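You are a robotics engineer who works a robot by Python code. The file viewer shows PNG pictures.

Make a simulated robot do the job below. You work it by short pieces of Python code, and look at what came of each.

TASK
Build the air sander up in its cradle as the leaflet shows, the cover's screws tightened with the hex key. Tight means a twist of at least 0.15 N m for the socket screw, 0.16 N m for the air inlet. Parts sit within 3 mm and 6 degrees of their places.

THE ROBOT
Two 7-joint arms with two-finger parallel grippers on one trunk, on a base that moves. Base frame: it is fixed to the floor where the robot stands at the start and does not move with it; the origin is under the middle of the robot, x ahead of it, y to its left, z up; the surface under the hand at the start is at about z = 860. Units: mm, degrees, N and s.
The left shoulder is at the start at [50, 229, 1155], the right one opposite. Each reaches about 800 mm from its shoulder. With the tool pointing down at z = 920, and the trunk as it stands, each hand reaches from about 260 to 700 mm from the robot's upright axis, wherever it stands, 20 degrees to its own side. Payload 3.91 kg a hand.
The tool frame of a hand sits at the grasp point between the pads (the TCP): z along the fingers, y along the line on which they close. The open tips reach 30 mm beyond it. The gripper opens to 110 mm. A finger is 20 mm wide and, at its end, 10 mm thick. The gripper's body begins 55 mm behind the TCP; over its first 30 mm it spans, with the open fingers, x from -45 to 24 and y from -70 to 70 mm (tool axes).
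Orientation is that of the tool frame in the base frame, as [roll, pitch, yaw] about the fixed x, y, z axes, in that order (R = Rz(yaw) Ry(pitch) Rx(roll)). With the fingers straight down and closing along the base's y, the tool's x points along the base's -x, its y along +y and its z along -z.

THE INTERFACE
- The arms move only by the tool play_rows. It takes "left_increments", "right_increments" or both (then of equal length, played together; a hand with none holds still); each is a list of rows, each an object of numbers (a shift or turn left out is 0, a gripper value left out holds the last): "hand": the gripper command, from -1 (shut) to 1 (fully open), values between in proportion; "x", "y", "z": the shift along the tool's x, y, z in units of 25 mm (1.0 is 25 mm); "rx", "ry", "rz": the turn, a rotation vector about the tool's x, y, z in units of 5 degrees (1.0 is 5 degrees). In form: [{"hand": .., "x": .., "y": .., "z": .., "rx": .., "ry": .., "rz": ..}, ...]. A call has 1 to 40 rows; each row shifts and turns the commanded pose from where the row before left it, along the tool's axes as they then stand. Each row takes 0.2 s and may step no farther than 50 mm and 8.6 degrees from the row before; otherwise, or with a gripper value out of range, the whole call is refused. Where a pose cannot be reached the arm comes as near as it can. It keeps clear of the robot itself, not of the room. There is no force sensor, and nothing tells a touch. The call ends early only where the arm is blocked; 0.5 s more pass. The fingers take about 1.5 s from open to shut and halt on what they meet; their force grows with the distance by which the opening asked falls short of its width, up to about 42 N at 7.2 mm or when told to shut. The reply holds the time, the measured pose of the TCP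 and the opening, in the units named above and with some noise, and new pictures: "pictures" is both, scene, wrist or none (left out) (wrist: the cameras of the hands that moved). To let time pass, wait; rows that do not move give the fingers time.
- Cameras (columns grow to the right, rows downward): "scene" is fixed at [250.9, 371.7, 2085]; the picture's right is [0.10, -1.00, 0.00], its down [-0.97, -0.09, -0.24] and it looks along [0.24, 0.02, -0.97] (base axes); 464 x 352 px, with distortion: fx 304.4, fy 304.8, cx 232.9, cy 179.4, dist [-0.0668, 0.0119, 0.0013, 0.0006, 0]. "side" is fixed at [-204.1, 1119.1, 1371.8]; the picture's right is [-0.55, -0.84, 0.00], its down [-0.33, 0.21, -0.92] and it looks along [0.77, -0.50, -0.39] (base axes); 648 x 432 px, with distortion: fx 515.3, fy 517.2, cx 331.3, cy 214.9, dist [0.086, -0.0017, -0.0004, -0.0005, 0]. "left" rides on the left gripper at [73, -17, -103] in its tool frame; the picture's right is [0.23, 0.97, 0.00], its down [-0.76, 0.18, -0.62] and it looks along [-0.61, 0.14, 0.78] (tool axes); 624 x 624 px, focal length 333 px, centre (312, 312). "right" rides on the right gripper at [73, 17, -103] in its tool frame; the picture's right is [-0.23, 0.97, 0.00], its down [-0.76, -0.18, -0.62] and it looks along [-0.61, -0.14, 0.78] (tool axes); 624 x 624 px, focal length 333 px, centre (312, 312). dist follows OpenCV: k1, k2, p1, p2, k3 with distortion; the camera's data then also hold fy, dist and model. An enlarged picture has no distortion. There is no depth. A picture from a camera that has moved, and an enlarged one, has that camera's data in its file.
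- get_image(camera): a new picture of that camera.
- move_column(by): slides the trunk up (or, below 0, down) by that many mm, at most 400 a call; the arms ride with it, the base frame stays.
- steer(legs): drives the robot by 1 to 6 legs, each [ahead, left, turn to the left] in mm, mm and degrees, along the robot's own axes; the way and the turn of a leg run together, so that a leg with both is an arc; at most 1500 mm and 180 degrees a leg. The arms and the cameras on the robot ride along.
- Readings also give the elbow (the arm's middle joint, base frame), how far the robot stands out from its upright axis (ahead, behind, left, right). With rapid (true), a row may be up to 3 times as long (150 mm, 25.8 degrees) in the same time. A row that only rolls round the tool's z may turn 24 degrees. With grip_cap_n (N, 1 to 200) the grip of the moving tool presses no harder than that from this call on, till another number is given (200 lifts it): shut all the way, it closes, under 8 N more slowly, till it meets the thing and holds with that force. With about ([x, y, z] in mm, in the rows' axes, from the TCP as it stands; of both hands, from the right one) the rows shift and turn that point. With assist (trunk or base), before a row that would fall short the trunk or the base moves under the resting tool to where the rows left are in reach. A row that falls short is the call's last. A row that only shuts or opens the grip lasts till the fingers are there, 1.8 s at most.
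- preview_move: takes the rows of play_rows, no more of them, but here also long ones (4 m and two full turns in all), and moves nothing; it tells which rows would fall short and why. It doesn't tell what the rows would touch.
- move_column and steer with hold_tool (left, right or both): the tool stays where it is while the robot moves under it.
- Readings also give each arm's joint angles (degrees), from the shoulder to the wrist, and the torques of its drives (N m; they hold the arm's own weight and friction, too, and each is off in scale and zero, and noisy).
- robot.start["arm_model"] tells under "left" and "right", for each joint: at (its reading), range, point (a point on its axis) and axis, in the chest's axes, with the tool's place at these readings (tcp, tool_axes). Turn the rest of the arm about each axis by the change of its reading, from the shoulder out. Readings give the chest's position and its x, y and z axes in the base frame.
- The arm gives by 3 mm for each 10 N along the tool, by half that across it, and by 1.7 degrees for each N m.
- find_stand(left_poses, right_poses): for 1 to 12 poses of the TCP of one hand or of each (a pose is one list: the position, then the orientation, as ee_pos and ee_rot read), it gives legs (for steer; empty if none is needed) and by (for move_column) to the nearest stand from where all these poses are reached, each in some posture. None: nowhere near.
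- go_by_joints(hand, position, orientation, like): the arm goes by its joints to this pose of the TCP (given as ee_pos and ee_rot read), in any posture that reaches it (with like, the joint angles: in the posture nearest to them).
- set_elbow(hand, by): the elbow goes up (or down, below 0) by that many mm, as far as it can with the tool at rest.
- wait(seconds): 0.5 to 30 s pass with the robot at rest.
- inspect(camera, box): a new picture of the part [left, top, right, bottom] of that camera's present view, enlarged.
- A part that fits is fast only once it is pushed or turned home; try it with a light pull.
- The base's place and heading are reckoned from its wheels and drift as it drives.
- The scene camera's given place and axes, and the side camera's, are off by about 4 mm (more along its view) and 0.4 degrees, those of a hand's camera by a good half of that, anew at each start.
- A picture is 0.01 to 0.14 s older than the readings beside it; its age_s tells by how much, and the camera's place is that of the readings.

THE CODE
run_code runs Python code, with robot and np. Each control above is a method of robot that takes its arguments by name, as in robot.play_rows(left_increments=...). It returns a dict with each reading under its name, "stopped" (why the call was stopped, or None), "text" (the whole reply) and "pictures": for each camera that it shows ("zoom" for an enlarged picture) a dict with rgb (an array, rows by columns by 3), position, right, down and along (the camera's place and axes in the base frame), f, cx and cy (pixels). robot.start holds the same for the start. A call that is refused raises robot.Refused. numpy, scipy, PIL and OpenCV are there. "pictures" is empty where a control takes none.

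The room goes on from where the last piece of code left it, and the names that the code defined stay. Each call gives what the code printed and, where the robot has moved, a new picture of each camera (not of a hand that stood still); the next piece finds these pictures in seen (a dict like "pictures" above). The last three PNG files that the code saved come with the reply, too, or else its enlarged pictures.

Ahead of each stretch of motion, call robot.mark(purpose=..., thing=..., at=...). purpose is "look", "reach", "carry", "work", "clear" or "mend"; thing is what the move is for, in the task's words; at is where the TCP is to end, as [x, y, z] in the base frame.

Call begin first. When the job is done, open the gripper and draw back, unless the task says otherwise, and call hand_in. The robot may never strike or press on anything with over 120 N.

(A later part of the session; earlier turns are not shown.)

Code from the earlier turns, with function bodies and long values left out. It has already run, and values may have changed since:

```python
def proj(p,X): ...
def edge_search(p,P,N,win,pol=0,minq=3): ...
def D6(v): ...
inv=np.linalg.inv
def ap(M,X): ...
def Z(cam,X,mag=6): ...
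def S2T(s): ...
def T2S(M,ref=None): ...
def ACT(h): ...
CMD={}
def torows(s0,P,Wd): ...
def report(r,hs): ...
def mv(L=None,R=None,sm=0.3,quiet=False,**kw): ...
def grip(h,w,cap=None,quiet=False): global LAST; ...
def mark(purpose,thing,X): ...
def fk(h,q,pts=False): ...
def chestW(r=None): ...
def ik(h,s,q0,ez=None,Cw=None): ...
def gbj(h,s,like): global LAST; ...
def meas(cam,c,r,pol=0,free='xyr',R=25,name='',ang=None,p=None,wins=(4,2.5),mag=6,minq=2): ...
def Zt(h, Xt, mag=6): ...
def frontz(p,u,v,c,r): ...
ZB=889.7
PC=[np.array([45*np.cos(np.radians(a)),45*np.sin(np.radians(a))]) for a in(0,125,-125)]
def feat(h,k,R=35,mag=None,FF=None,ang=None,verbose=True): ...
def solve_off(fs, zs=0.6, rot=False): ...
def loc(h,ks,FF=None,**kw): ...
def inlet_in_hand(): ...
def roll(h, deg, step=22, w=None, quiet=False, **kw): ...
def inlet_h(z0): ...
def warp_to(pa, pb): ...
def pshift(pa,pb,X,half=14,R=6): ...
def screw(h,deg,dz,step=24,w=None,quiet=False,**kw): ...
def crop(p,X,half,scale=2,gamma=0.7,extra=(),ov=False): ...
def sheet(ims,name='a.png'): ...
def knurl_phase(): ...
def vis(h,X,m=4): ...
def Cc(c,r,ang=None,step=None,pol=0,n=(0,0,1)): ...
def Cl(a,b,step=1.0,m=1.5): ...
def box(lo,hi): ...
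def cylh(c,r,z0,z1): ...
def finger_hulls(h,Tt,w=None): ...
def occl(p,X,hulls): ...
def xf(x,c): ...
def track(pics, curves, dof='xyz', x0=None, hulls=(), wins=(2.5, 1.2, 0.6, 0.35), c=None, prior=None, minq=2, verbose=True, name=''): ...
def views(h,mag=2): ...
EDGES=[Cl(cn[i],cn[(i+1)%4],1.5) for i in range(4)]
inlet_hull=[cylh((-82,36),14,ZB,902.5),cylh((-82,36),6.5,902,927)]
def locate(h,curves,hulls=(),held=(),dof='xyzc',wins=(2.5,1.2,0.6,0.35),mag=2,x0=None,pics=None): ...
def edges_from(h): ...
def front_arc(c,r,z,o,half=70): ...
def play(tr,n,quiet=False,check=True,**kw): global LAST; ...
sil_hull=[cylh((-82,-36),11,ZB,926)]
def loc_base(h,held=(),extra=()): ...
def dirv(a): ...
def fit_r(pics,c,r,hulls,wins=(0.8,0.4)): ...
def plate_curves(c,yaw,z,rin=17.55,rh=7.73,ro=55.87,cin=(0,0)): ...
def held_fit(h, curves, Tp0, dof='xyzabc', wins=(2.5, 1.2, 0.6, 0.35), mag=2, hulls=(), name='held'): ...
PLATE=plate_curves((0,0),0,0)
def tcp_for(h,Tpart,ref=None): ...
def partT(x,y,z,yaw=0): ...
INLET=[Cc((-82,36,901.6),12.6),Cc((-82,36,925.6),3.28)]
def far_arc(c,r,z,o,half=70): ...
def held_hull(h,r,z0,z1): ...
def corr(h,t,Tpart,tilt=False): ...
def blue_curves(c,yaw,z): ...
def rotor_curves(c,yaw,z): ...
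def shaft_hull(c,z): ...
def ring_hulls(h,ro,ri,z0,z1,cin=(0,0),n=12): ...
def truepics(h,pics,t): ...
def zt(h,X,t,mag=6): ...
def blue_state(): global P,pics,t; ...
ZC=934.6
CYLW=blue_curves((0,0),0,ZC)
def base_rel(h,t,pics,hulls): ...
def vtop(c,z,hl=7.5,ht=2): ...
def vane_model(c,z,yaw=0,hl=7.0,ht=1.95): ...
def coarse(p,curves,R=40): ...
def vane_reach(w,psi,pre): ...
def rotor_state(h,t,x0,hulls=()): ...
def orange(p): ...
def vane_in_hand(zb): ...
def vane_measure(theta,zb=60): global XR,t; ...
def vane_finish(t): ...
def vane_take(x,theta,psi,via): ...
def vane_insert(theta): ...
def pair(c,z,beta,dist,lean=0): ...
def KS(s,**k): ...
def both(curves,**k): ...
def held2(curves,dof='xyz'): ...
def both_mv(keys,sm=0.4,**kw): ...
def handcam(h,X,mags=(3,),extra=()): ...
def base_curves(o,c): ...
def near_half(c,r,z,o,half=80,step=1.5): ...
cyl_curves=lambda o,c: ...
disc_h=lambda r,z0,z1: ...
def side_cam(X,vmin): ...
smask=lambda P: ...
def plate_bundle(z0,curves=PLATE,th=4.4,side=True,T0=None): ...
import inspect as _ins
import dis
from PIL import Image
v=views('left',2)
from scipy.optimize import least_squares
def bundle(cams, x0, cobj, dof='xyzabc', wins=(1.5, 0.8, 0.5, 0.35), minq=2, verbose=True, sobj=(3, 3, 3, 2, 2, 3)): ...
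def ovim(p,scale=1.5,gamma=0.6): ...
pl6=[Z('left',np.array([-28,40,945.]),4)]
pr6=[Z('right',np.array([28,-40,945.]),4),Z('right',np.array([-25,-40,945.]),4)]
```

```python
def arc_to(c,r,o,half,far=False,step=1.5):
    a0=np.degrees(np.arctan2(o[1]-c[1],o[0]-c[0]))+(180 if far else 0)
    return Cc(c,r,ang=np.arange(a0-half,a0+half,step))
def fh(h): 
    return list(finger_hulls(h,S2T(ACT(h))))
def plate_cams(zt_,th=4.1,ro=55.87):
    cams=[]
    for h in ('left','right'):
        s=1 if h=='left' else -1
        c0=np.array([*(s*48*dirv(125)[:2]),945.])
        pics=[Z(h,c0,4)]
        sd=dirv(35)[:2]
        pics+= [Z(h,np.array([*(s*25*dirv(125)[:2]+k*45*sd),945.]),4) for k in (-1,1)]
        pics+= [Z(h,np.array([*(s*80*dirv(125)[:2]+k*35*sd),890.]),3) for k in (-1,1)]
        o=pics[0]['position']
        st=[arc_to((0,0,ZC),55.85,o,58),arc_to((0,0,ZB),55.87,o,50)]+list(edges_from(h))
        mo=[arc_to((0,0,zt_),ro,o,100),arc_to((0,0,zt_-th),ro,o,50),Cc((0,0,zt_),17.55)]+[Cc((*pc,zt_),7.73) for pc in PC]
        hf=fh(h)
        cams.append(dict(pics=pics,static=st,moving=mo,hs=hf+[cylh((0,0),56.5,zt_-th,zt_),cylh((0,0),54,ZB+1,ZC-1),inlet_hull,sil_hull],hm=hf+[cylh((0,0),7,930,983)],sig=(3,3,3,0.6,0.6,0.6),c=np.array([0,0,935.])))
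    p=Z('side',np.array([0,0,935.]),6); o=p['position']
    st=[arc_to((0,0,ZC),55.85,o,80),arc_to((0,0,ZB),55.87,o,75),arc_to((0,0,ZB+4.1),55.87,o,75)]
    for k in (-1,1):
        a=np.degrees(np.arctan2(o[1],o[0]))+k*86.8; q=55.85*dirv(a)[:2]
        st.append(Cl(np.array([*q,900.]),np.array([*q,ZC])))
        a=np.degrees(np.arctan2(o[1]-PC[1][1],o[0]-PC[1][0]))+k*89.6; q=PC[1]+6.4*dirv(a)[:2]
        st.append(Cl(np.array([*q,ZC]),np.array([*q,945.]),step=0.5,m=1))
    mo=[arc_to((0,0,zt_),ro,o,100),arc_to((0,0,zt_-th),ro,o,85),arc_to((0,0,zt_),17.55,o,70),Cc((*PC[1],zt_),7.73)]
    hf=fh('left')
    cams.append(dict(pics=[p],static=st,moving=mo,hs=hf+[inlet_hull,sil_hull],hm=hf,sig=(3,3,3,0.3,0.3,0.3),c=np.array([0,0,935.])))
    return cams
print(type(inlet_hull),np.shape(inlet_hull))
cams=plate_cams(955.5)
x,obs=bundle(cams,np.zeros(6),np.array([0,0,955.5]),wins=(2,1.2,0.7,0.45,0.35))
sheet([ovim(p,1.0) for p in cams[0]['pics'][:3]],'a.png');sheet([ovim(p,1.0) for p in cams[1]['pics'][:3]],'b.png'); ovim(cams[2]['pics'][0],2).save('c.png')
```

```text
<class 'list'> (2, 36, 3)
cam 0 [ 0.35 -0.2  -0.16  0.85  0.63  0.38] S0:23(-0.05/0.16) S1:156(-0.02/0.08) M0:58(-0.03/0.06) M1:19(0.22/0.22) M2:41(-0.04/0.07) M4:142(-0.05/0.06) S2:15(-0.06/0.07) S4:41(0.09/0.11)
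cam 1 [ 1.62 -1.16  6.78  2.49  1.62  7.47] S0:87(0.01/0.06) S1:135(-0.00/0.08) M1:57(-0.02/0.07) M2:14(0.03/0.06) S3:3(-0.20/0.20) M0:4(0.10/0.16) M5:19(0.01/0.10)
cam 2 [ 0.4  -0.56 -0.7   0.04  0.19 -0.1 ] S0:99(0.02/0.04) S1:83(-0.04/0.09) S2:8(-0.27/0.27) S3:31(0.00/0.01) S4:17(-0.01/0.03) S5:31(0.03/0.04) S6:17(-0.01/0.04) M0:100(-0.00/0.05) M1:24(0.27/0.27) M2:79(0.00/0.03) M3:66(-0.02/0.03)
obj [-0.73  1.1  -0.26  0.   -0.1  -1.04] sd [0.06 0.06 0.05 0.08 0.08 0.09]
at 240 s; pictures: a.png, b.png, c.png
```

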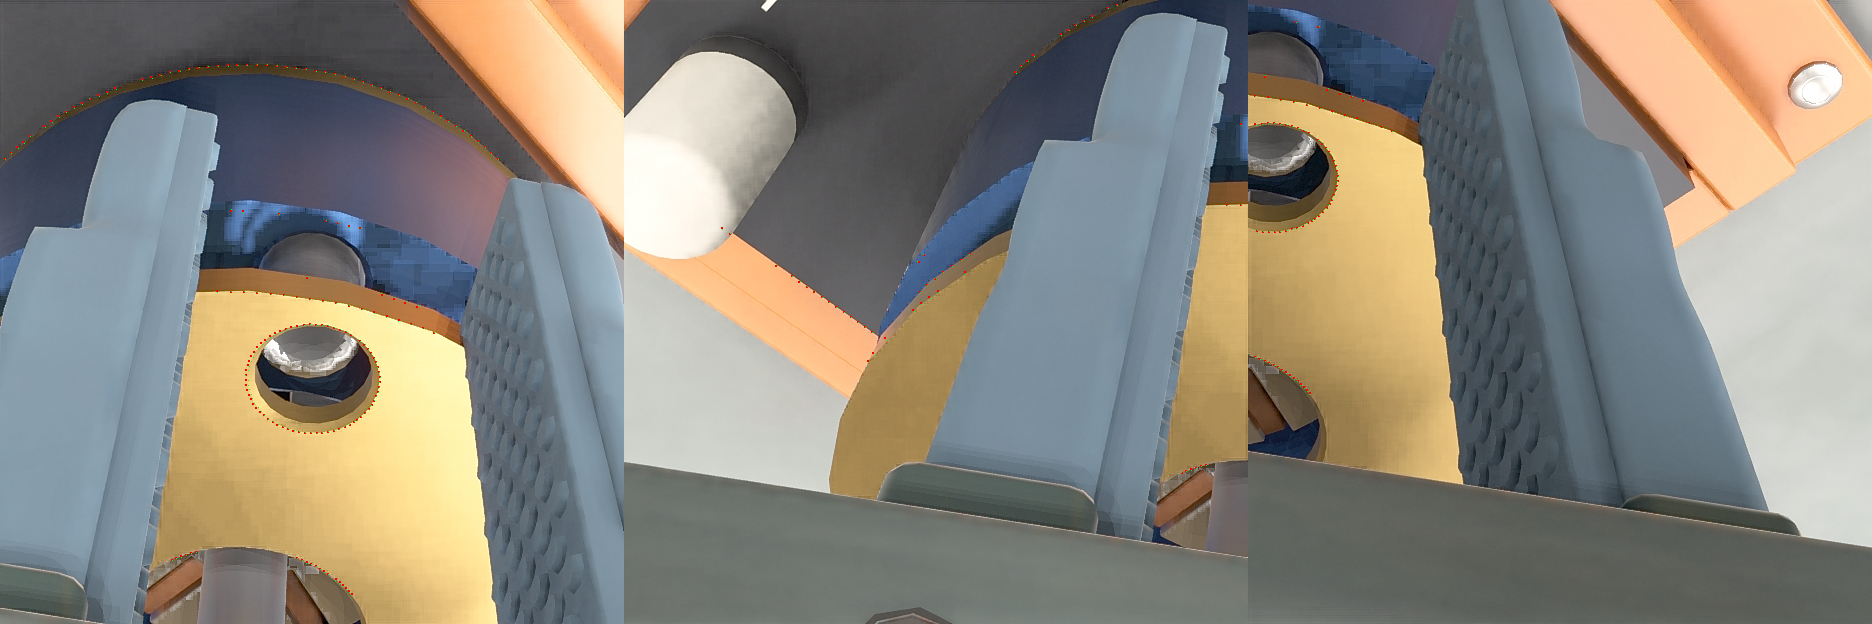

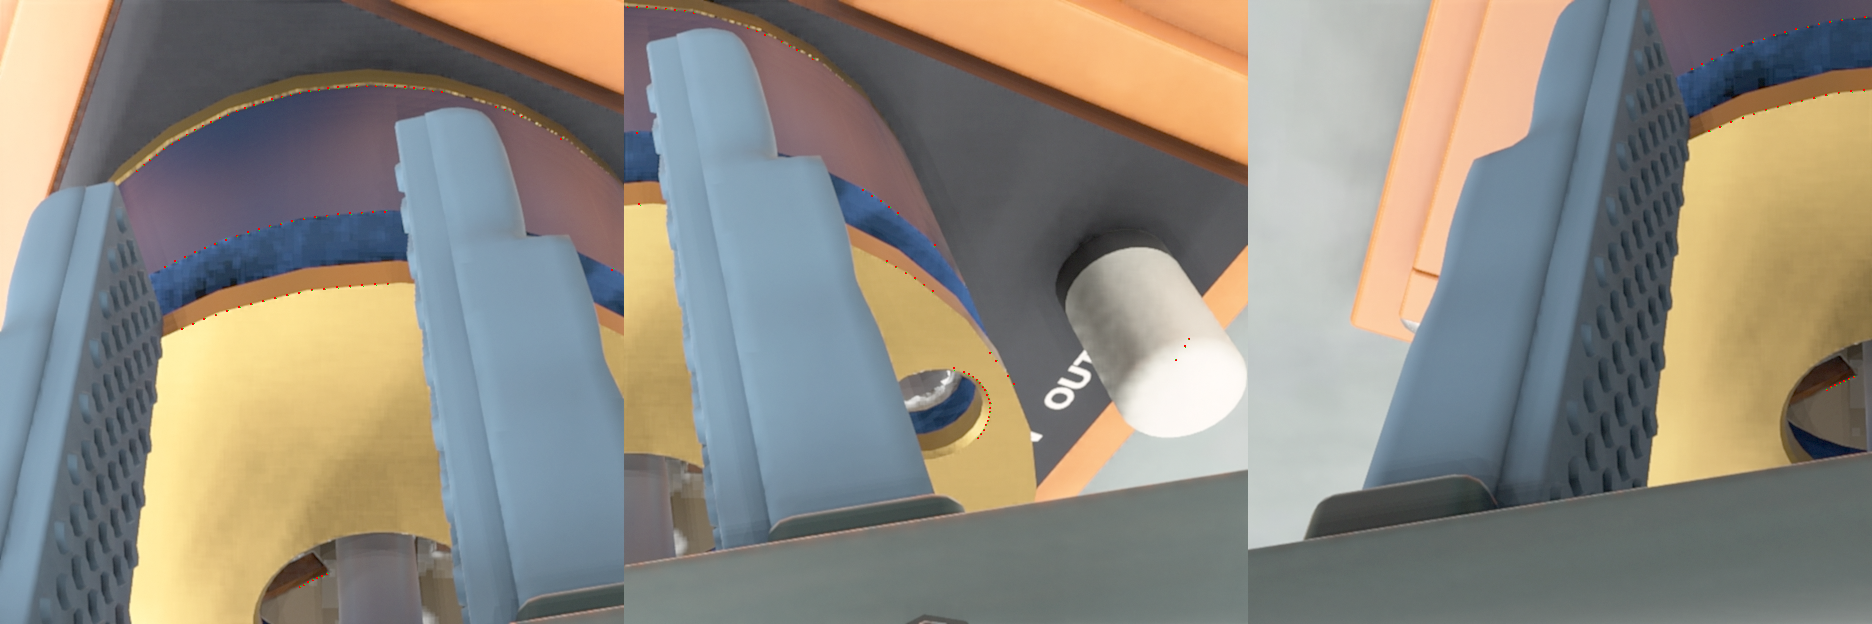

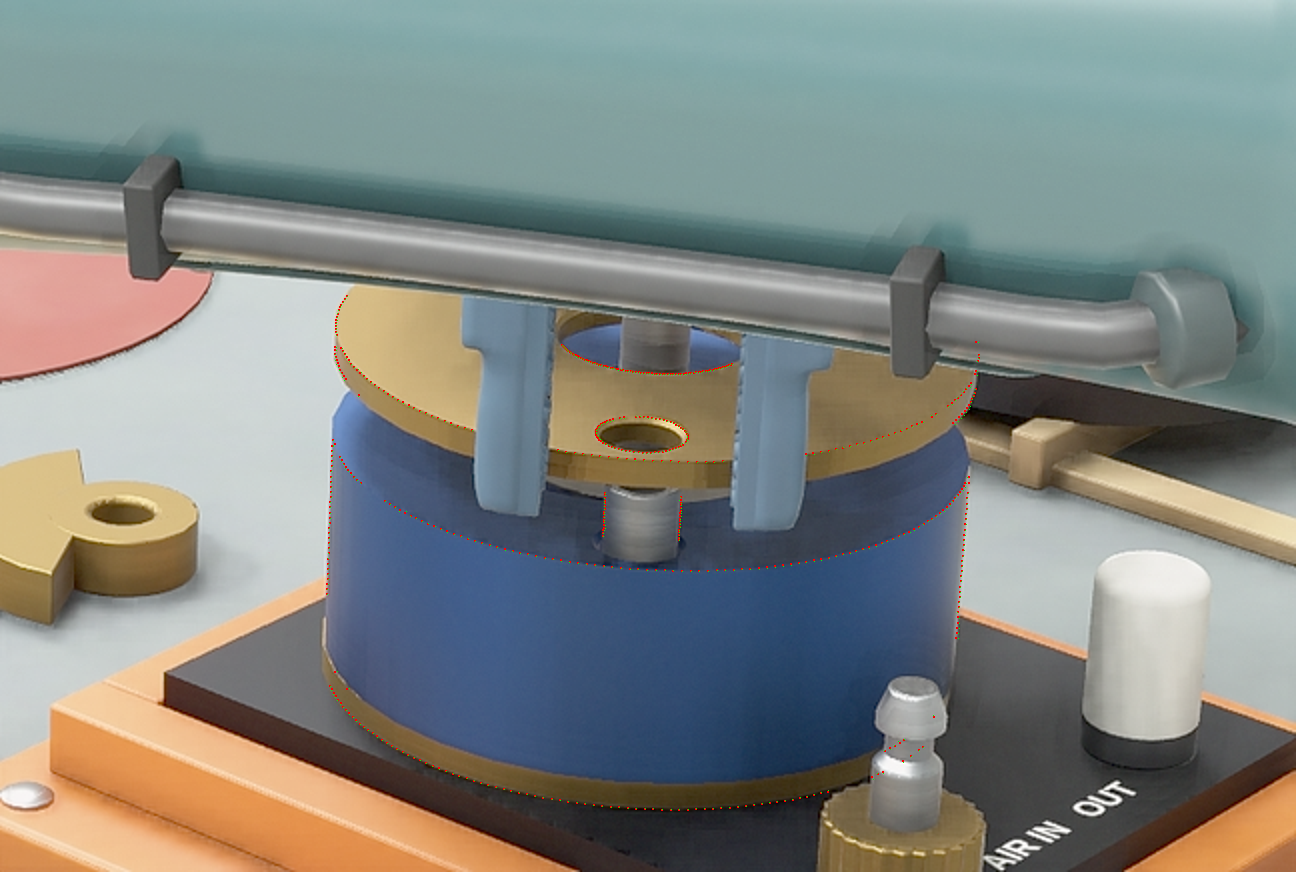

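```python
def bundle2(cams,x0,cobj,xc0=None,**k):
    # start cameras from given corrections by pre-moving the pictures
    if xc0 is not None:
        for cm,xc in zip(cams,xc0):
            if xc is None: continue
            M=inv(xf(np.array(xc,float),cm['c']))
            for p in cm['pics']:
                p['position']=ap(M,np.array(p['position'])[None])[0]
                for key in ('right','down','along'): p[key]=M[:3,:3]@np.array(p[key])
            cm['hs']=[ap(M,hh) if j<cm.get('nf',0) else hh for j,hh in enumerate(cm['hs'])]
            cm['hm']=[ap(M,hh) if j<cm.get('nf',0) else hh for j,hh in enumerate(cm['hm'])]
    return bundle(cams,x0,cobj,**k)
def flat(hs):
    out=[]
    for h in hs:
        if isinstance(h,list): out+=flat(h)
        else: out.append(np.asarray(h))
    return out
def plate_cams(zt_,th=5.0,ro=55.9):
    cams=[]
    for h in ('left','right'):
        s=1 if h=='left' else -1
        c0=np.array([*(s*48*dirv(125)[:2]),945.])
        pics=[Z(h,c0,4)]
        sd=dirv(35)[:2]
        pics+= [Z(h,np.array([*(s*25*dirv(125)[:2]+k*45*sd),945.]),4) for k in (-1,1)]
        pics+= [Z(h,np.array([*(s*80*dirv(125)[:2]+k*35*sd),890.]),3) for k in (-1,1)]
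        o=pics[0]['position']
        st=[arc_to((0,0,ZC),55.85,o,58),arc_to((0,0,ZB),55.87,o,50)]+list(edges_from(h))
        mo=[arc_to((0,0,zt_),ro,o,100),arc_to((0,0,zt_-th),ro,o,50),Cc((0,0,zt_),17.55)]+[Cc((*pc,zt_),7.73) for pc in PC]
        hf=fh(h)
        cams.append(dict(pics=pics,static=st,moving=mo,nf=len(hf),hs=flat(hf+[cylh((0,0),56.5,zt_-th+1,zt_),cylh((0,0),54,ZB+1,ZC-1),inlet_hull,sil_hull]),hm=flat(hf+[cylh((0,0),7,930,983)]),sig=(3,3,3,0.15,0.15,0.15),c=np.array([0,0,935.])))
    p=Z('side',np.array([0,0,935.]),6); o=p['position']
    st=[arc_to((0,0,ZC),55.85,o,80),arc_to((0,0,ZB),55.87,o,75),arc_to((0,0,ZB+5),55.87,o,75)]
    for k in (-1,1):
        a=np.degrees(np.arctan2(o[1],o[0]))+k*86.8; q=55.85*dirv(a)[:2]
        st.append(Cl(np.array([*q,900.]),np.array([*q,ZC])))
        a=np.degrees(np.arctan2(o[1]-PC[1][1],o[0]-PC[1][0]))+k*89.6; q=PC[1]+6.4*dirv(a)[:2]
        st.append(Cl(np.array([*q,ZC]),np.array([*q,945.]),step=0.5,m=1))
    mo=[arc_to((0,0,zt_),ro,o,100),arc_to((0,0,zt_-th),ro,o,85),arc_to((0,0,zt_),17.55,o,70),Cc((*PC[1],zt_),7.73)]
    hf=fh('left')
    cams.append(dict(pics=[p],static=st,moving=mo,hs=flat(hf+[inlet_hull,sil_hull]),hm=hf,sig=(3,3,3,0.15,0.15,0.15),c=np.array([0,0,935.])))
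    return cams
cams=plate_cams(955.5)
# stage 1: each hand camera on the base edges only
xc0=[]
for cm in cams[:2]:
    c1=dict(cm); c1['static']=cm['static'][2:]; c1['moving']=[]
    x1,_=bundle([c1],np.zeros(6),np.zeros(3),wins=(3,2,1,0.5)); xc0.append(x1[:6])
sheet([ovim(p,0.8) for p in cams[0]['pics'][3:]+cams[1]['pics'][3:]],'a.png')
```

```text
cam 0 [-0.9   0.29 -0.19  0.   -0.49  0.19] S0:19(0.00/0.00) S2:53(-0.00/0.07)
obj [0. 0. 0. 0. 0. 0.] sd [3. 3. 3. 2. 2. 3.]
cam 0 [ 0.46 -0.   -0.37 -0.02 -0.   -0.27] S1:9(0.00/0.01)
obj [0. 0. 0. 0. 0. 0.] sd [3. 3. 3. 2. 2. 3.]
at 240 s; pictures: a.png
```

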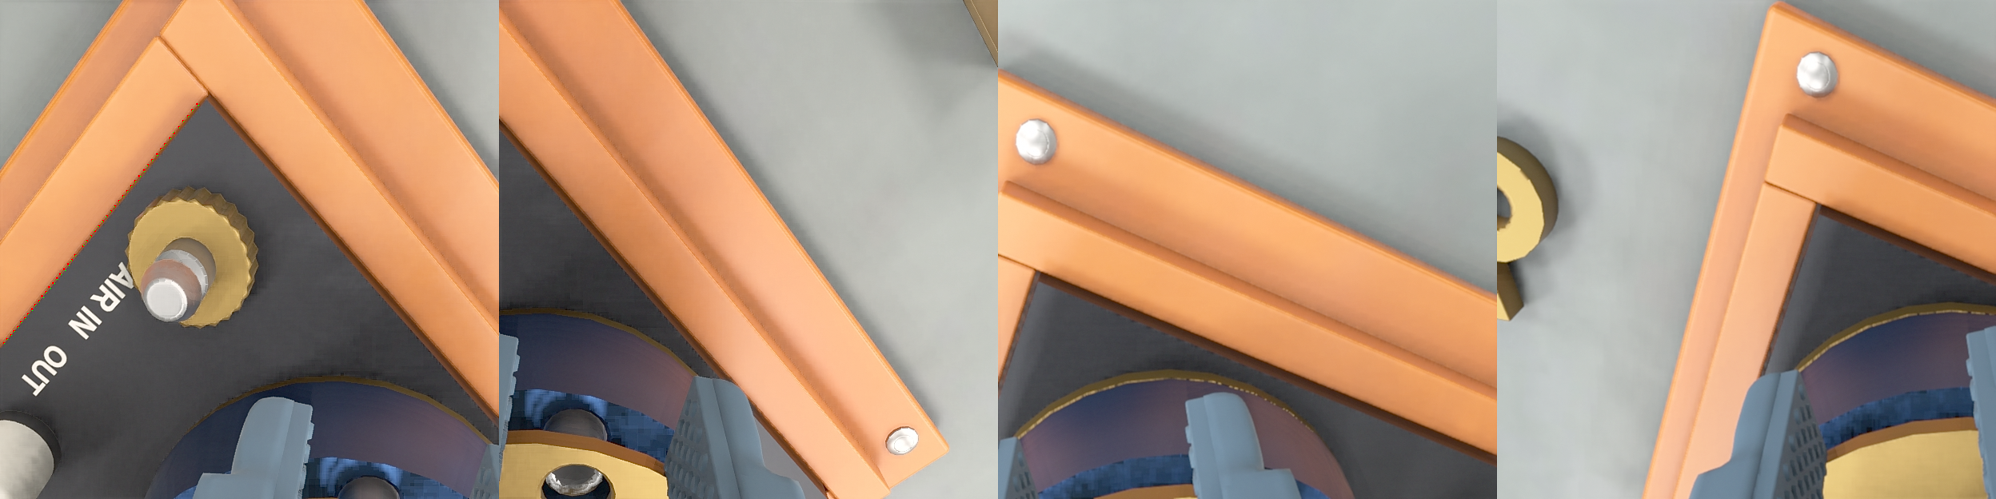

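```python
from scipy import ndimage as ndi
import cv2
def bundle(cams, x0, cobj, dof='xyzabc', wins=(1.5,0.8,0.5,0.35), minq=2, verbose=True, sobj=(3,3,3,2,2,3), xc0=None):
    n=len(cams); x=np.zeros(6*n+6); x[-6:]=x0
    xp=x.copy()
    if xc0 is not None:
        for i,xc in enumerate(xc0):
            if xc is not None: x[6*i:6*i+6]=xc
    free=np.array([True]*(6*n)+[k in dof for k in 'xyzabc'])
    sig=np.concatenate([np.array(c['sig'],float) for c in cams]+[np.array(sobj,float)])
    def Ms(x,i):
        Mc=xf(x[6*i:6*i+6],cams[i]['c']); return Mc, Mc@xf(x[-6:],cobj)
    for w in wins:
        obs=[]
        for i,cm in enumerate(cams):
            Mc,Mo=Ms(x,i)
            for p in cm['pics']:
                p['ov']=[]
                H,W=p['rgb'].shape[:2]
                for kind,M,curves,hl in ((0,Mc,cm['static'],cm['hs']),(1,Mo,cm['moving'],cm['hm'])):
                    for ci,(X0,T0,pol) in enumerate(curves):
                        X=ap(M,X0); P=proj(p,X)
                        ok=(P[:,0]>4)&(P[:,0]<W-4)&(P[:,1]>4)&(P[:,1]<H-4)
                        if hl: ok&=~occl(p,X,hl)
                        if ok.sum()<3: continue
                        X0k=X0[ok]; X=X[ok]; P=P[ok]
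                        t=proj(p,X+0.01*(T0[ok]@M[:3,:3].T))-P; t/=np.linalg.norm(t,axis=1)[:,None]
                        N=np.stack([t[:,1],-t[:,0]],1)
                        s=p['f']/np.median((X-p['position'])@p['along'])
                        E,g=edge_search(p,P,N,max(2.0,w*s),pol,minq)
                        if g.sum()<2: continue
                        obs.append((i,kind,ci,p,X0k[g],E[g],N[g],s))
        fs=max(0.08,w/5)
        def res(xx):
            y=x.copy(); y[free]=xx; out=[]
            MM=[Ms(y,i) for i in range(n)]
            for i,kind,ci,p,X0k,E,N,s in obs:
                d=((proj(p,ap(MM[i][kind],X0k))-E)*N).sum(1)/s
                out.append(np.sign(d)*fs*np.sqrt(np.log1p((d/fs)**2)))
            return np.concatenate(out+[0.3*((y-xp)/sig)[free]])
        sol=least_squares(res,x[free]); x[free]=sol.x
    info={}
    for i,kind,ci,p,X0k,E,N,s in obs:
        Pp=proj(p,ap(Ms(x,i)[kind],X0k)); d=((Pp-E)*N).sum(1)/s
        info.setdefault((i,kind,ci),[]).extend(d)
        p['ov'].append((Pp,E))
    if verbose:
        for i in range(n): print('cam',i,x[6*i:6*i+6].round(2),' '.join('%s%d:%d(%.2f/%.2f)'%('SM'[k[1]],k[2],len(v),np.median(v),np.median(np.abs(v))) for k,v in sorted(info.items()) if k[0]==i))
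        J=sol.jac; C=np.linalg.inv(J.T@J)*0.3**2
        if dof: print('obj',x[-6:].round(2),'sd',np.sqrt(np.diag(C))[-len(dof):].round(2))
    return x,obs
def gridfit(pics,curves,hl,R=(3,3,3),st=0.5,sig=1.5,top=3):
    data=[]
    for p in pics:
        a=cv2.GaussianBlur(np.sqrt(p['rgb'].astype(np.float32)),(0,0),sig)
        gx=cv2.Sobel(a,cv2.CV_32F,1,0); gy=cv2.Sobel(a,cv2.CV_32F,0,1); H,W=a.shape[:2]
        for X,T0,pol in curves:
            P=proj(p,X); ok=(P[:,0]>20)&(P[:,0]<W-20)&(P[:,1]>20)&(P[:,1]<H-20)
            if hl: ok&=~occl(p,X,hl)
            if ok.sum()<3: continue
            t=proj(p,X[ok]+0.01*T0[ok])-P[ok]; t/=np.linalg.norm(t,axis=1)[:,None]
            data.append((p,gx,gy,X[ok],np.stack([t[:,1],-t[:,0]],1)))
    G=np.array(np.meshgrid(*[np.arange(-r,r+1e-6,st) for r in R],indexing='ij')).reshape(3,-1).T
    sc=np.zeros(len(G))
    for p,gx,gy,X,N in data:
        H,W=gx.shape[:2]
        P=proj(p,(G[:,None,:]+X[None]).reshape(-1,3)).reshape(len(G),len(X),2)
        u=np.clip(np.round(P[...,0]).astype(int),0,W-1); v=np.clip(np.round(P[...,1]).astype(int),0,H-1)
        g=np.linalg.norm(gx[v,u]*N[None,:,0:1]+gy[v,u]*N[None,:,1:2],axis=-1)
        sc+=np.sqrt(np.minimum(g,6)).sum(1)
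    o=np.argsort(-sc)[:top]; print('grid',[(G[i].tolist(),round(sc[i])) for i in o]); return G[o[0]]
xc0=[]
for cm in cams[:2]:
    o=cm['pics'][0]['position']
    cm['static']=cm['static'][:2]+[arc_to((0,0,ZB+5),55.87,o,50)]+cm['static'][2:]
    g=gridfit(cm['pics'],cm['static'],cm['hs']); g2=gridfit(cm['pics'],cm['moving'],cm['hm']); print(g2-g)
    xc0.append(np.r_[g,0,0,0])
```

```text
grid [([-0.5, 0.5, 0.5], 815), ([0.0, 0.0, -1.0], 812), ([-0.5, 0.0, -0.5], 807)]
grid [([0.5, 0.5, -0.5], 634), ([0.0, 1.0, 1.0], 633), ([0.0, 1.0, 0.5], 625)]
[ 1.  0. -1.]
grid [([1.5, -0.5, 2.0], 780), ([1.5, 0.0, 1.0], 764), ([2.0, -0.5, 2.5], 762)]
grid [([2.5, -1.0, 1.0], 445), ([2.0, -0.5, 0.0], 444), ([1.5, -0.5, -0.5], 437)]
[ 1.  -0.5 -1. ]
at 240 s; pictures: none, as the robot has not moved
```

```python
x,obs=bundle(cams,np.array([0.7,0,-0.7,0,0,0]),np.array([0,0,955.5]),wins=(0.9,0.7,0.5,0.4,0.3),xc0=xc0+[np.array([0.4,-0.5,-0.7,0,0,0])])
sheet([ovim(p,1.0) for p in cams[0]['pics'][:3]],'a.png');sheet([ovim(p,1.0) for p in cams[1]['pics'][:3]],'b.png'); ovim(cams[2]['pics'][0],2).save('c.png')
M=xf(x[-6:],np.array([0,0,955.5]))
for pc in PC: print((ap(M,np.array([[*pc,950.5]]))[0]-np.array([*pc,945.6])).round(2))
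```

```text
cam 0 [-0.23  0.39 -0.2   0.02  0.09 -0.15] S0:55(-0.01/0.06) S1:59(-0.13/0.15) S2:154(0.03/0.05) S3:19(0.00/0.02) S5:32(0.01/0.06) M0:73(-0.03/0.06) M1:60(-0.02/0.07) M2:42(-0.01/0.03) M4:142(-0.01/0.03)
cam 1 [ 1.21  0.02  1.05 -0.27 -0.19  0.01] S0:58(-0.15/0.15) S1:168(-0.00/0.07) S2:133(0.05/0.08) S4:9(0.05/0.05) M0:75(-0.01/0.07) M1:76(-0.01/0.06) M2:36(-0.06/0.08) M5:25(-0.01/0.03)
cam 2 [ 0.26 -0.37 -0.57 -0.02  0.13 -0.09] S0:101(-0.01/0.04) S1:76(-0.07/0.10) S2:82(0.03/0.06) S3:31(0.01/0.01) S4:17(-0.03/0.07) S5:31(0.01/0.03) S6:15(-0.02/0.03) M0:98(0.01/0.05) M1:93(0.00/0.04) M2:78(-0.00/0.02) M3:66(-0.01/0.02)
obj [ 0.73 -0.73 -1.23  0.11 -0.14 -0.86] sd [0.07 0.07 0.06 0.1  0.09 0.1 ]
[ 0.74 -1.39  3.78]
[ 1.3  -0.34  3.67]
[ 0.19 -0.33  3.53]
at 240 s; pictures: a.png, b.png, c.png
```

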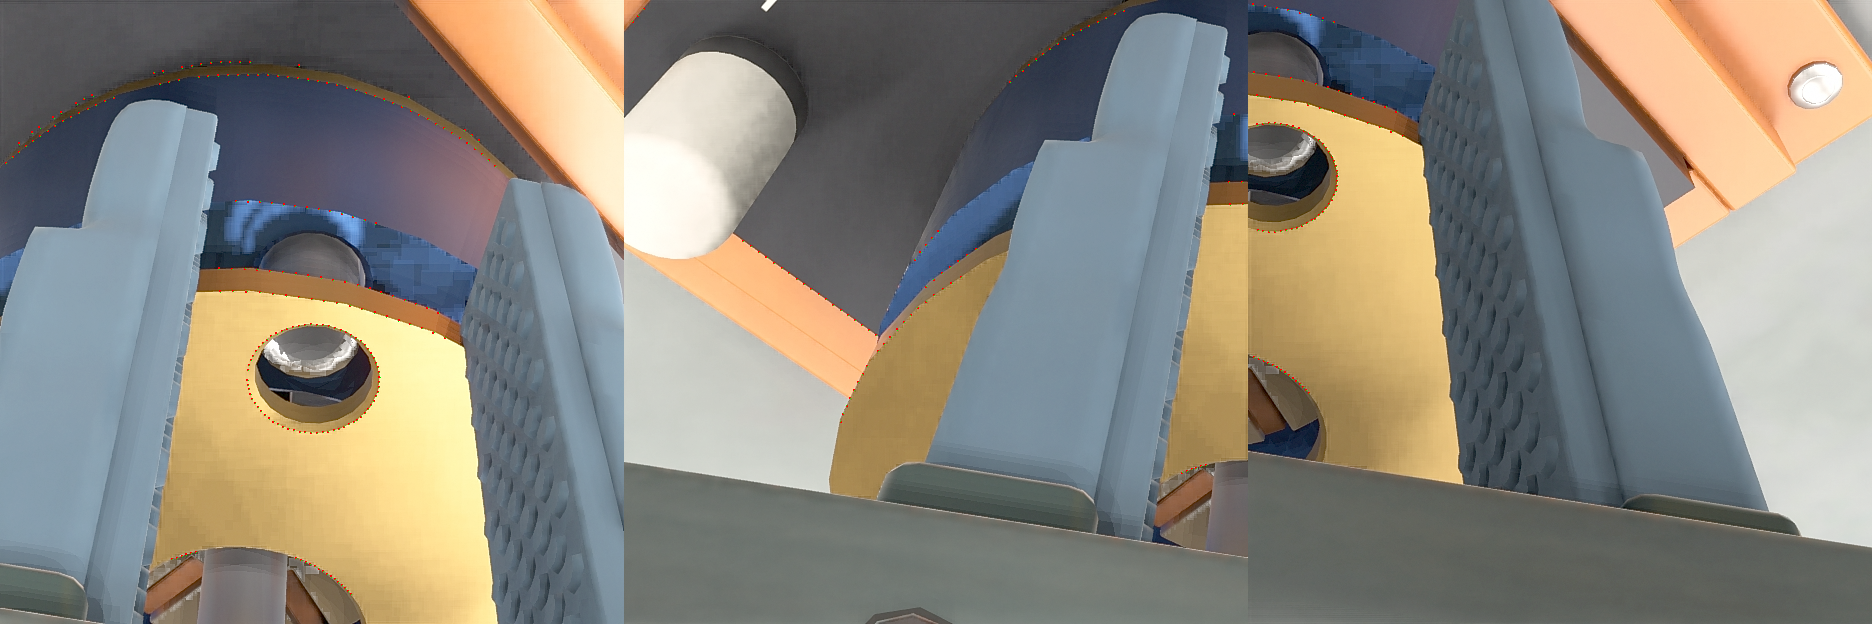

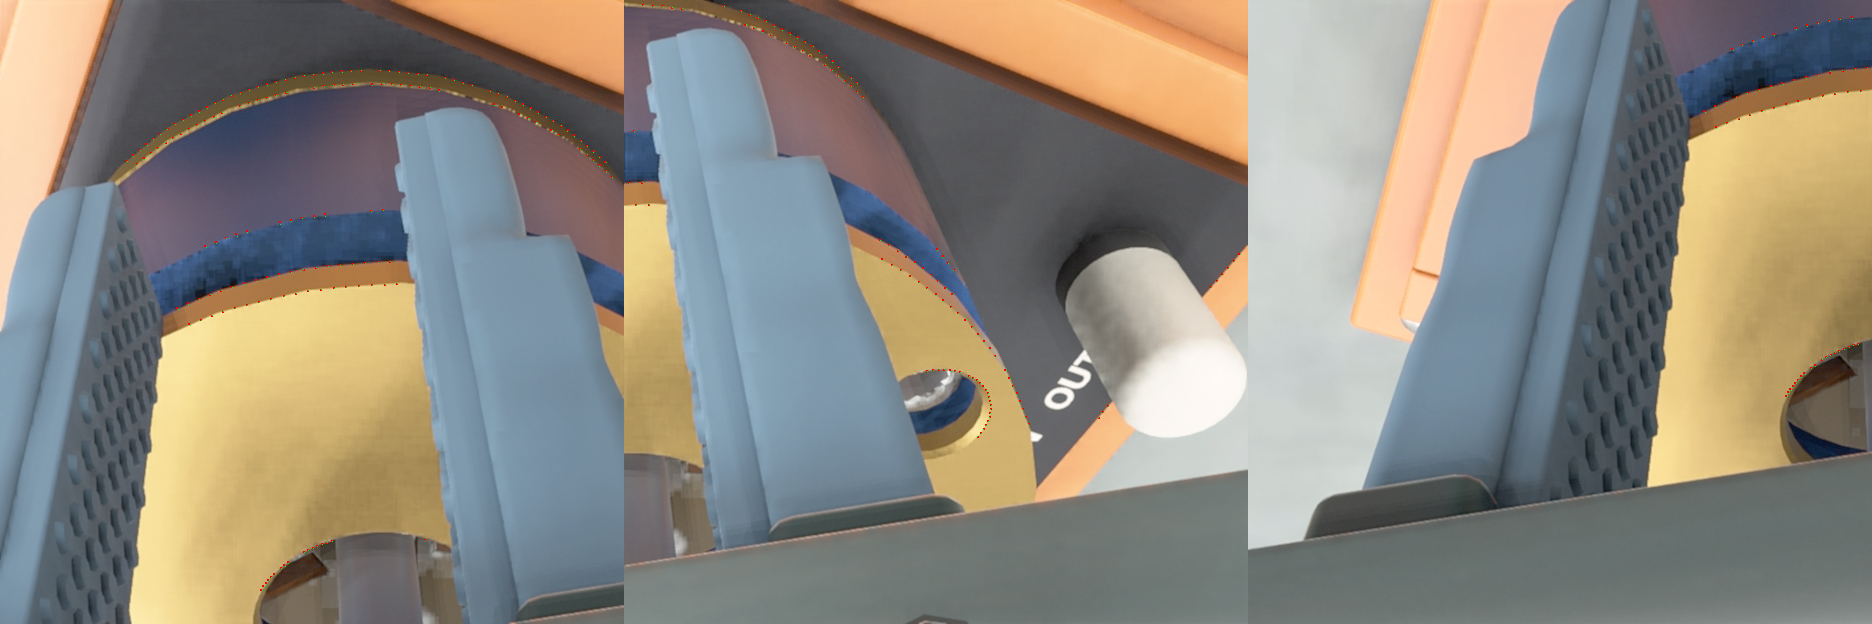

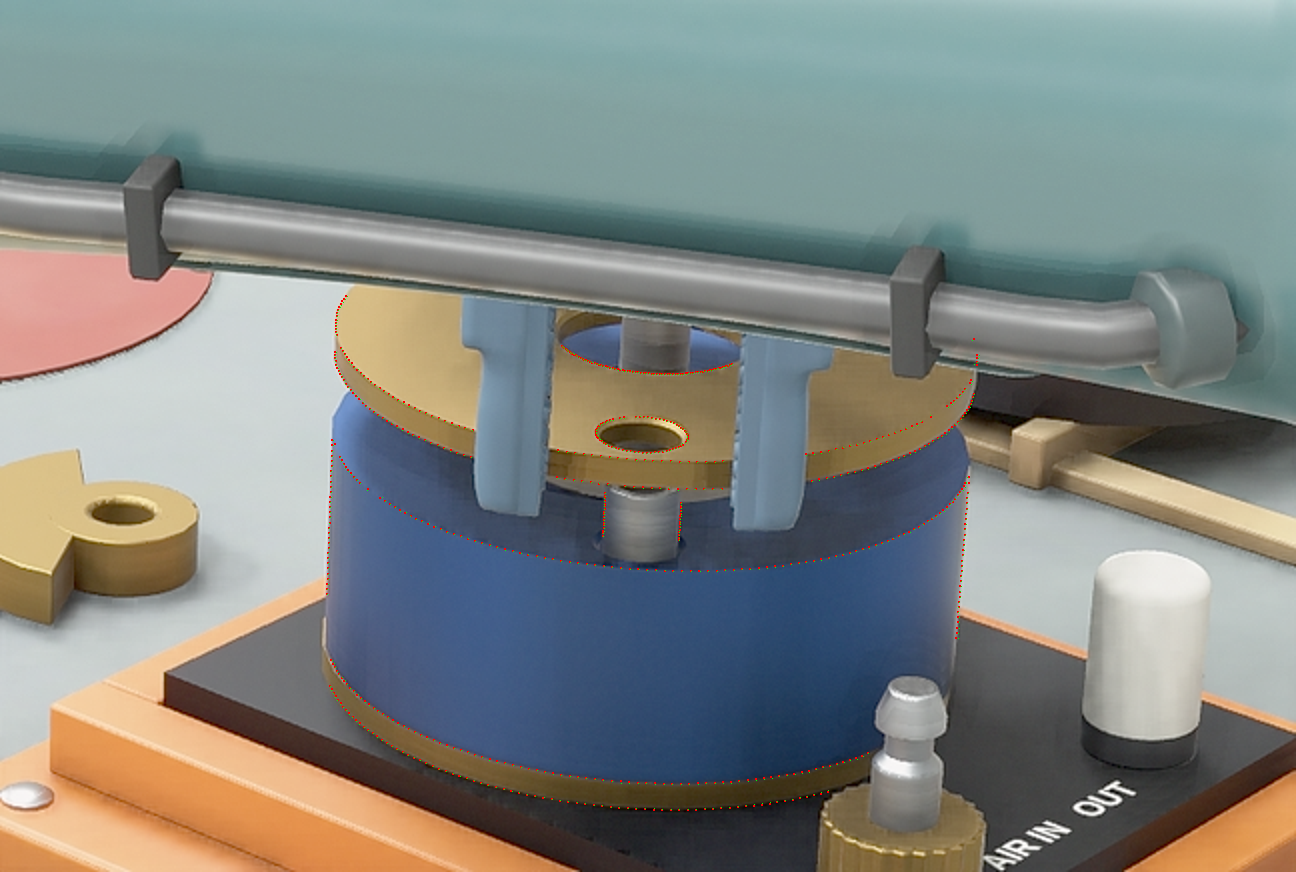

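```python
def rigid(dx,dy,dz,dyaw,c,base=None):
    base=base or CMD
    M=xf(np.array([dx,dy,dz,0,0,dyaw]),np.array([c[0],c[1],0.]))
    return {h:T2S(M@S2T(base[h]),ref=base[h]) for h in ('left','right')}
t=rigid(-0.73,0.73,-2.0,0.8,(0.73,-0.73)); print(t)
mark('carry','upper brass plate',t['left'][:3])
mv(L=[KS(t['left'],d=0.6)],R=[KS(t['right'],d=0.6)])
def plate_meas(zt_,xprev=None,x0=(0,0,0,0,0,0)):
    cams=plate_cams(zt_); xc0=[]
    for cm in cams[:2]:
        o=cm['pics'][0]['position']
        cm['static']=cm['static'][:2]+[arc_to((0,0,ZB+5),55.87,o,50)]+cm['static'][2:]
        g=gridfit(cm['pics'],cm['static'],cm['hs'],top=1); xc0.append(np.r_[g,0,0,0])
    x,obs=bundle(cams,np.array(x0,float),np.array([0,0,zt_]),wins=(0.9,0.7,0.5,0.4,0.3),xc0=xc0+[np.array([0.26,-0.37,-0.57,0,0.13,-0.09])])
    M=xf(x[-6:],np.array([0,0,zt_]))
    for pc in PC: print((ap(M,np.array([[*pc,zt_-5]]))[0]-np.array([*pc,945.6])).round(2))
    sheet([ovim(cams[0]['pics'][0],1),ovim(cams[1]['pics'][0],1),ovim(cams[1]['pics'][1],1)],'a.png'); ovim(cams[2]['pics'][0],2).save('c.png')
    return x,cams
x,cams=plate_meas(952.3)
```

```text
{'left': array([-33.36 ,  46.391, 980.064, -54.2  ,   0.   ,   0.   ]), 'right': array([  32.552,  -44.514,  980.583, -234.2  ,    0.   ,    0.   ])}
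Traceback (most recent call last):
  File "code114", line 7, in <module>
    mv(L=[KS(t['left'],d=0.6)],R=[KS(t['right'],d=0.6)])
    ~~^^^^^^^^^^^^^^^^^^^^^^^^^^^^^^^^^^^^^^^^^^^^^^^^^^
  File "code20", line 69, in mv
    tr,n=build(L,R,sm);return play(tr,n,quiet,**kw)
         ~~~~~^^^^^^^^
  File "code20", line 46, in build
    tr={h:traj(CMD[h],k,sm) for h,k in(('left',L),('right',R)) if k}
          ~~~~^^^^^^^^^^^^^
  File "code20", line 22, in traj
    if k['d'] is not None: n[:len(k['d'])]+=k['d']
                              ~~~^^^^^^^^
TypeError: object of type 'float' has no len()
at 240 s; pictures: none, as the robot has not moved
```

```python
def plate_meas(zt_,xprev=None,x0=(0,0,0,0,0,0)):
    cams=plate_cams(zt_); xc0=[]
    for cm in cams[:2]:
        o=cm['pics'][0]['position']
        cm['static']=cm['static'][:2]+[arc_to((0,0,ZB+5),55.87,o,50)]+cm['static'][2:]
        g=gridfit(cm['pics'],cm['static'],cm['hs'],top=1); xc0.append(np.r_[g,0,0,0])
    x,obs=bundle(cams,np.array(x0,float),np.array([0,0,zt_]),wins=(0.9,0.7,0.5,0.4,0.3),xc0=xc0+[np.array([0.26,-0.37,-0.57,0,0.13,-0.09])])
    M=xf(x[-6:],np.array([0,0,zt_]))
    for pc in PC: print((ap(M,np.array([[*pc,zt_-5]]))[0]-np.array([*pc,945.6])).round(2))
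    sheet([ovim(cams[0]['pics'][0],1),ovim(cams[1]['pics'][0],1),ovim(cams[1]['pics'][1],1)],'a.png'); ovim(cams[2]['pics'][0],2).save('c.png')
    return x,cams
mv(L=[KS(t['left'],v=6)],R=[KS(t['right'],v=6)])
x,cams=plate_meas(952.3)
```

```text
left t=241.3 act [-35.61  53.39 979.2  -54.73   1.47   0.13] err [-2.25  7.   -0.86 -0.53  1.47  0.13] w 30.6
    q [85.8, 24.8, -82.2, 108.4, -91.2, 98.2, -151.6] tq [14.82, -2.78, 9.92, -1.59, -1.5, -3.1, -0.08] chest z 1152.8
right t=241.3 act [  37.67  -50.54  979.85 -234.7     1.27    0.18] err [ 5.12 -6.03 -0.73 -0.5   1.27  0.18] w 30.4
    q [90.3, 21.5, -87.2, 92.5, -90.6, 93.8, 125.8] tq [12.21, -7.76, 9.62, 3.44, 3.03, -1.89, 0.19] chest z 1152.8
grid [([0.0, 1.5, 1.0], 791)]
grid [([2.0, -0.5, 2.5], 770)]
cam 0 [ 0.28  1.29  0.46 -0.04  0.1  -0.07] S0:58(-0.00/0.06) S1:64(-0.15/0.16) S2:144(0.05/0.06) S3:19(0.02/0.02) S5:49(-0.02/0.03) M0:74(-0.03/0.07) M1:68(-0.02/0.07) M2:41(-0.00/0.03) M4:149(-0.02/0.03)
cam 1 [ 1.46 -0.12  1.49 -0.26 -0.25  0.  ] S0:63(-0.14/0.14) S1:170(0.01/0.06) S2:118(0.04/0.09) S4:8(0.00/0.01) M0:73(-0.02/0.08) M1:72(-0.01/0.07) M2:35(-0.01/0.07) M5:24(-0.01/0.03)
cam 2 [ 0.21 -0.31 -0.53 -0.01  0.12 -0.12] S0:103(-0.01/0.05) S1:76(-0.06/0.10) S2:82(0.04/0.07) S3:31(0.01/0.02) S4:14(-0.07/0.07) S5:31(0.00/0.03) S6:15(0.01/0.02) M0:100(-0.01/0.04) M1:94(0.01/0.04) M2:81(-0.00/0.03) M3:67(-0.02/0.03)
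obj [ 0.33  0.41 -0.08  0.33  0.07 -0.38] sd [0.07 0.07 0.06 0.1  0.09 0.1 ]
[0.33 0.14 1.56]
[0.57 0.61 1.86]
[0.08 0.61 1.45]
at 241 s; pictures: scene, side, a.png, c.png
```

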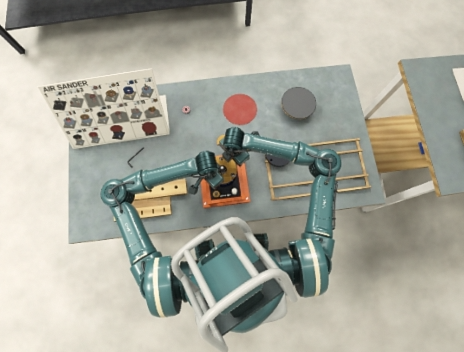

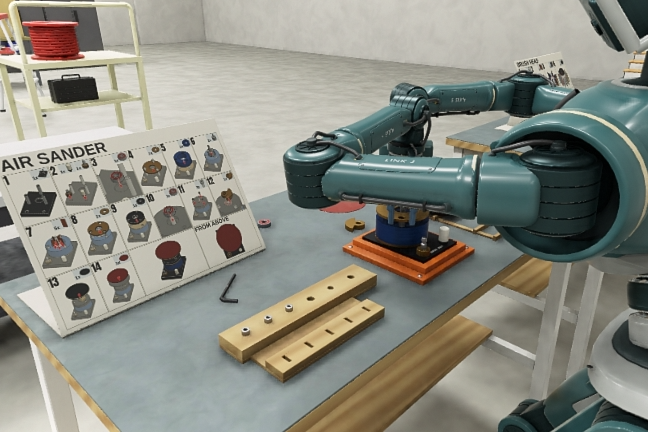

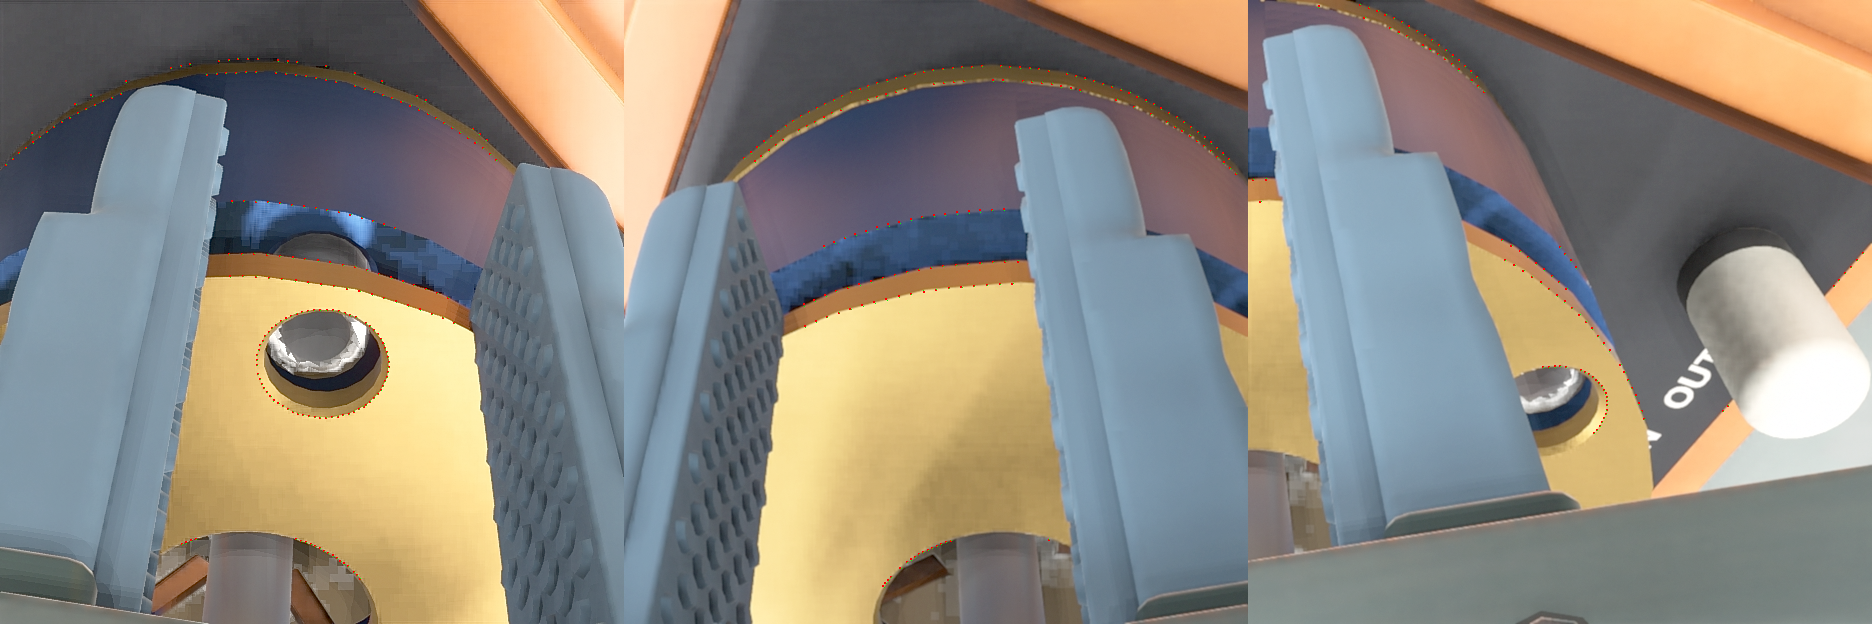

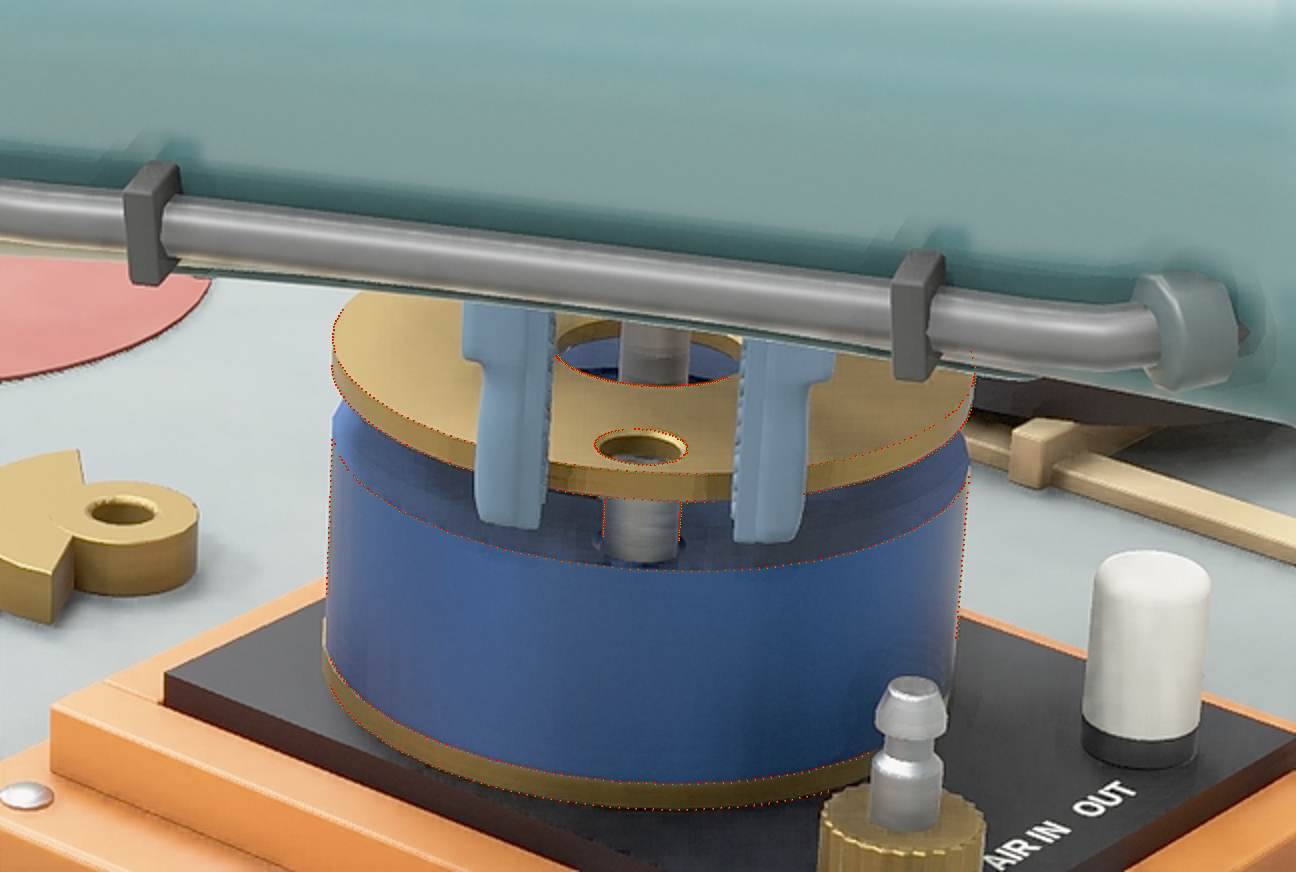

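```python
t1=rigid(-0.33,-0.41,-0.6,0.35,(0.33,0.41)); t2=rigid(0,0,-3.6,0,(0,0),base=t1)
mv(L=[KS(t1['left'],v=3,hold=0.4),KS(t2['left'],v=5)],R=[KS(t1['right'],v=3,hold=0.4),KS(t2['right'],v=5)])
x,cams=plate_meas(948.1)
```

```text
left t=243.1 act [-35.98  51.54 972.66 -54.2    1.36  -0.13] err [-2.01  5.77 -3.21 -0.35  1.36 -0.13] w 30.6
    q [85.2, 24.8, -82.5, 108.5, -91.7, 97.7, -151.0] tq [14.97, -3.5, 9.85, -1.85, -1.66, -3.53, 0.03] chest z 1152.8
right t=243.1 act [  37.23  -51.41  976.64 -234.22    1.67    0.26] err [ 4.73 -6.68  0.25 -0.37  1.67  0.26] w 30.4
    q [90.1, 21.4, -87.5, 92.7, -91.0, 93.7, 125.5] tq [11.63, -8.84, 9.59, 4.14, 3.33, -2.43, 0.07] chest z 1152.8
grid [([0.5, 0.0, -1.0], 703)]
grid [([1.5, -1.5, 2.0], 691)]
cam 0 [ 0.68  0.17 -0.8  -0.05  0.07 -0.1 ] S0:33(-0.02/0.05) S1:58(-0.16/0.16) S2:111(0.05/0.05) S3:19(0.02/0.02) S5:45(-0.02/0.04) M0:70(-0.04/0.07) M1:67(-0.02/0.06) M2:33(-0.02/0.04) M4:151(-0.01/0.03)
cam 1 [ 1.2  -0.98  0.99 -0.28 -0.24  0.02] S0:61(-0.15/0.15) S1:155(0.02/0.06) S2:109(0.05/0.08) S4:7(-0.00/0.01) M0:80(-0.01/0.06) M1:75(-0.01/0.07) M2:34(-0.04/0.10) M5:24(-0.05/0.06)
cam 2 [ 0.13 -0.19 -0.45 -0.03  0.14 -0.08] S0:81(-0.02/0.05) S1:76(-0.06/0.10) S2:82(0.05/0.07) S3:31(0.02/0.02) S4:8(-0.14/0.15) S5:31(-0.00/0.03) S6:5(-0.03/0.03) M0:105(-0.01/0.06) M1:93(0.02/0.04) M2:75(-0.00/0.03) M3:67(-0.03/0.04)
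obj [-0.2  -0.07  0.15 -0.78 -0.47  0.03] sd [0.07 0.07 0.06 0.1  0.1  0.11]
[-0.16 -0.11 -1.99]
[-0.18 -0.16 -3.06]
[-0.14 -0.15 -2.06]
at 243 s; pictures: scene, left, side, a.png, c.png
```

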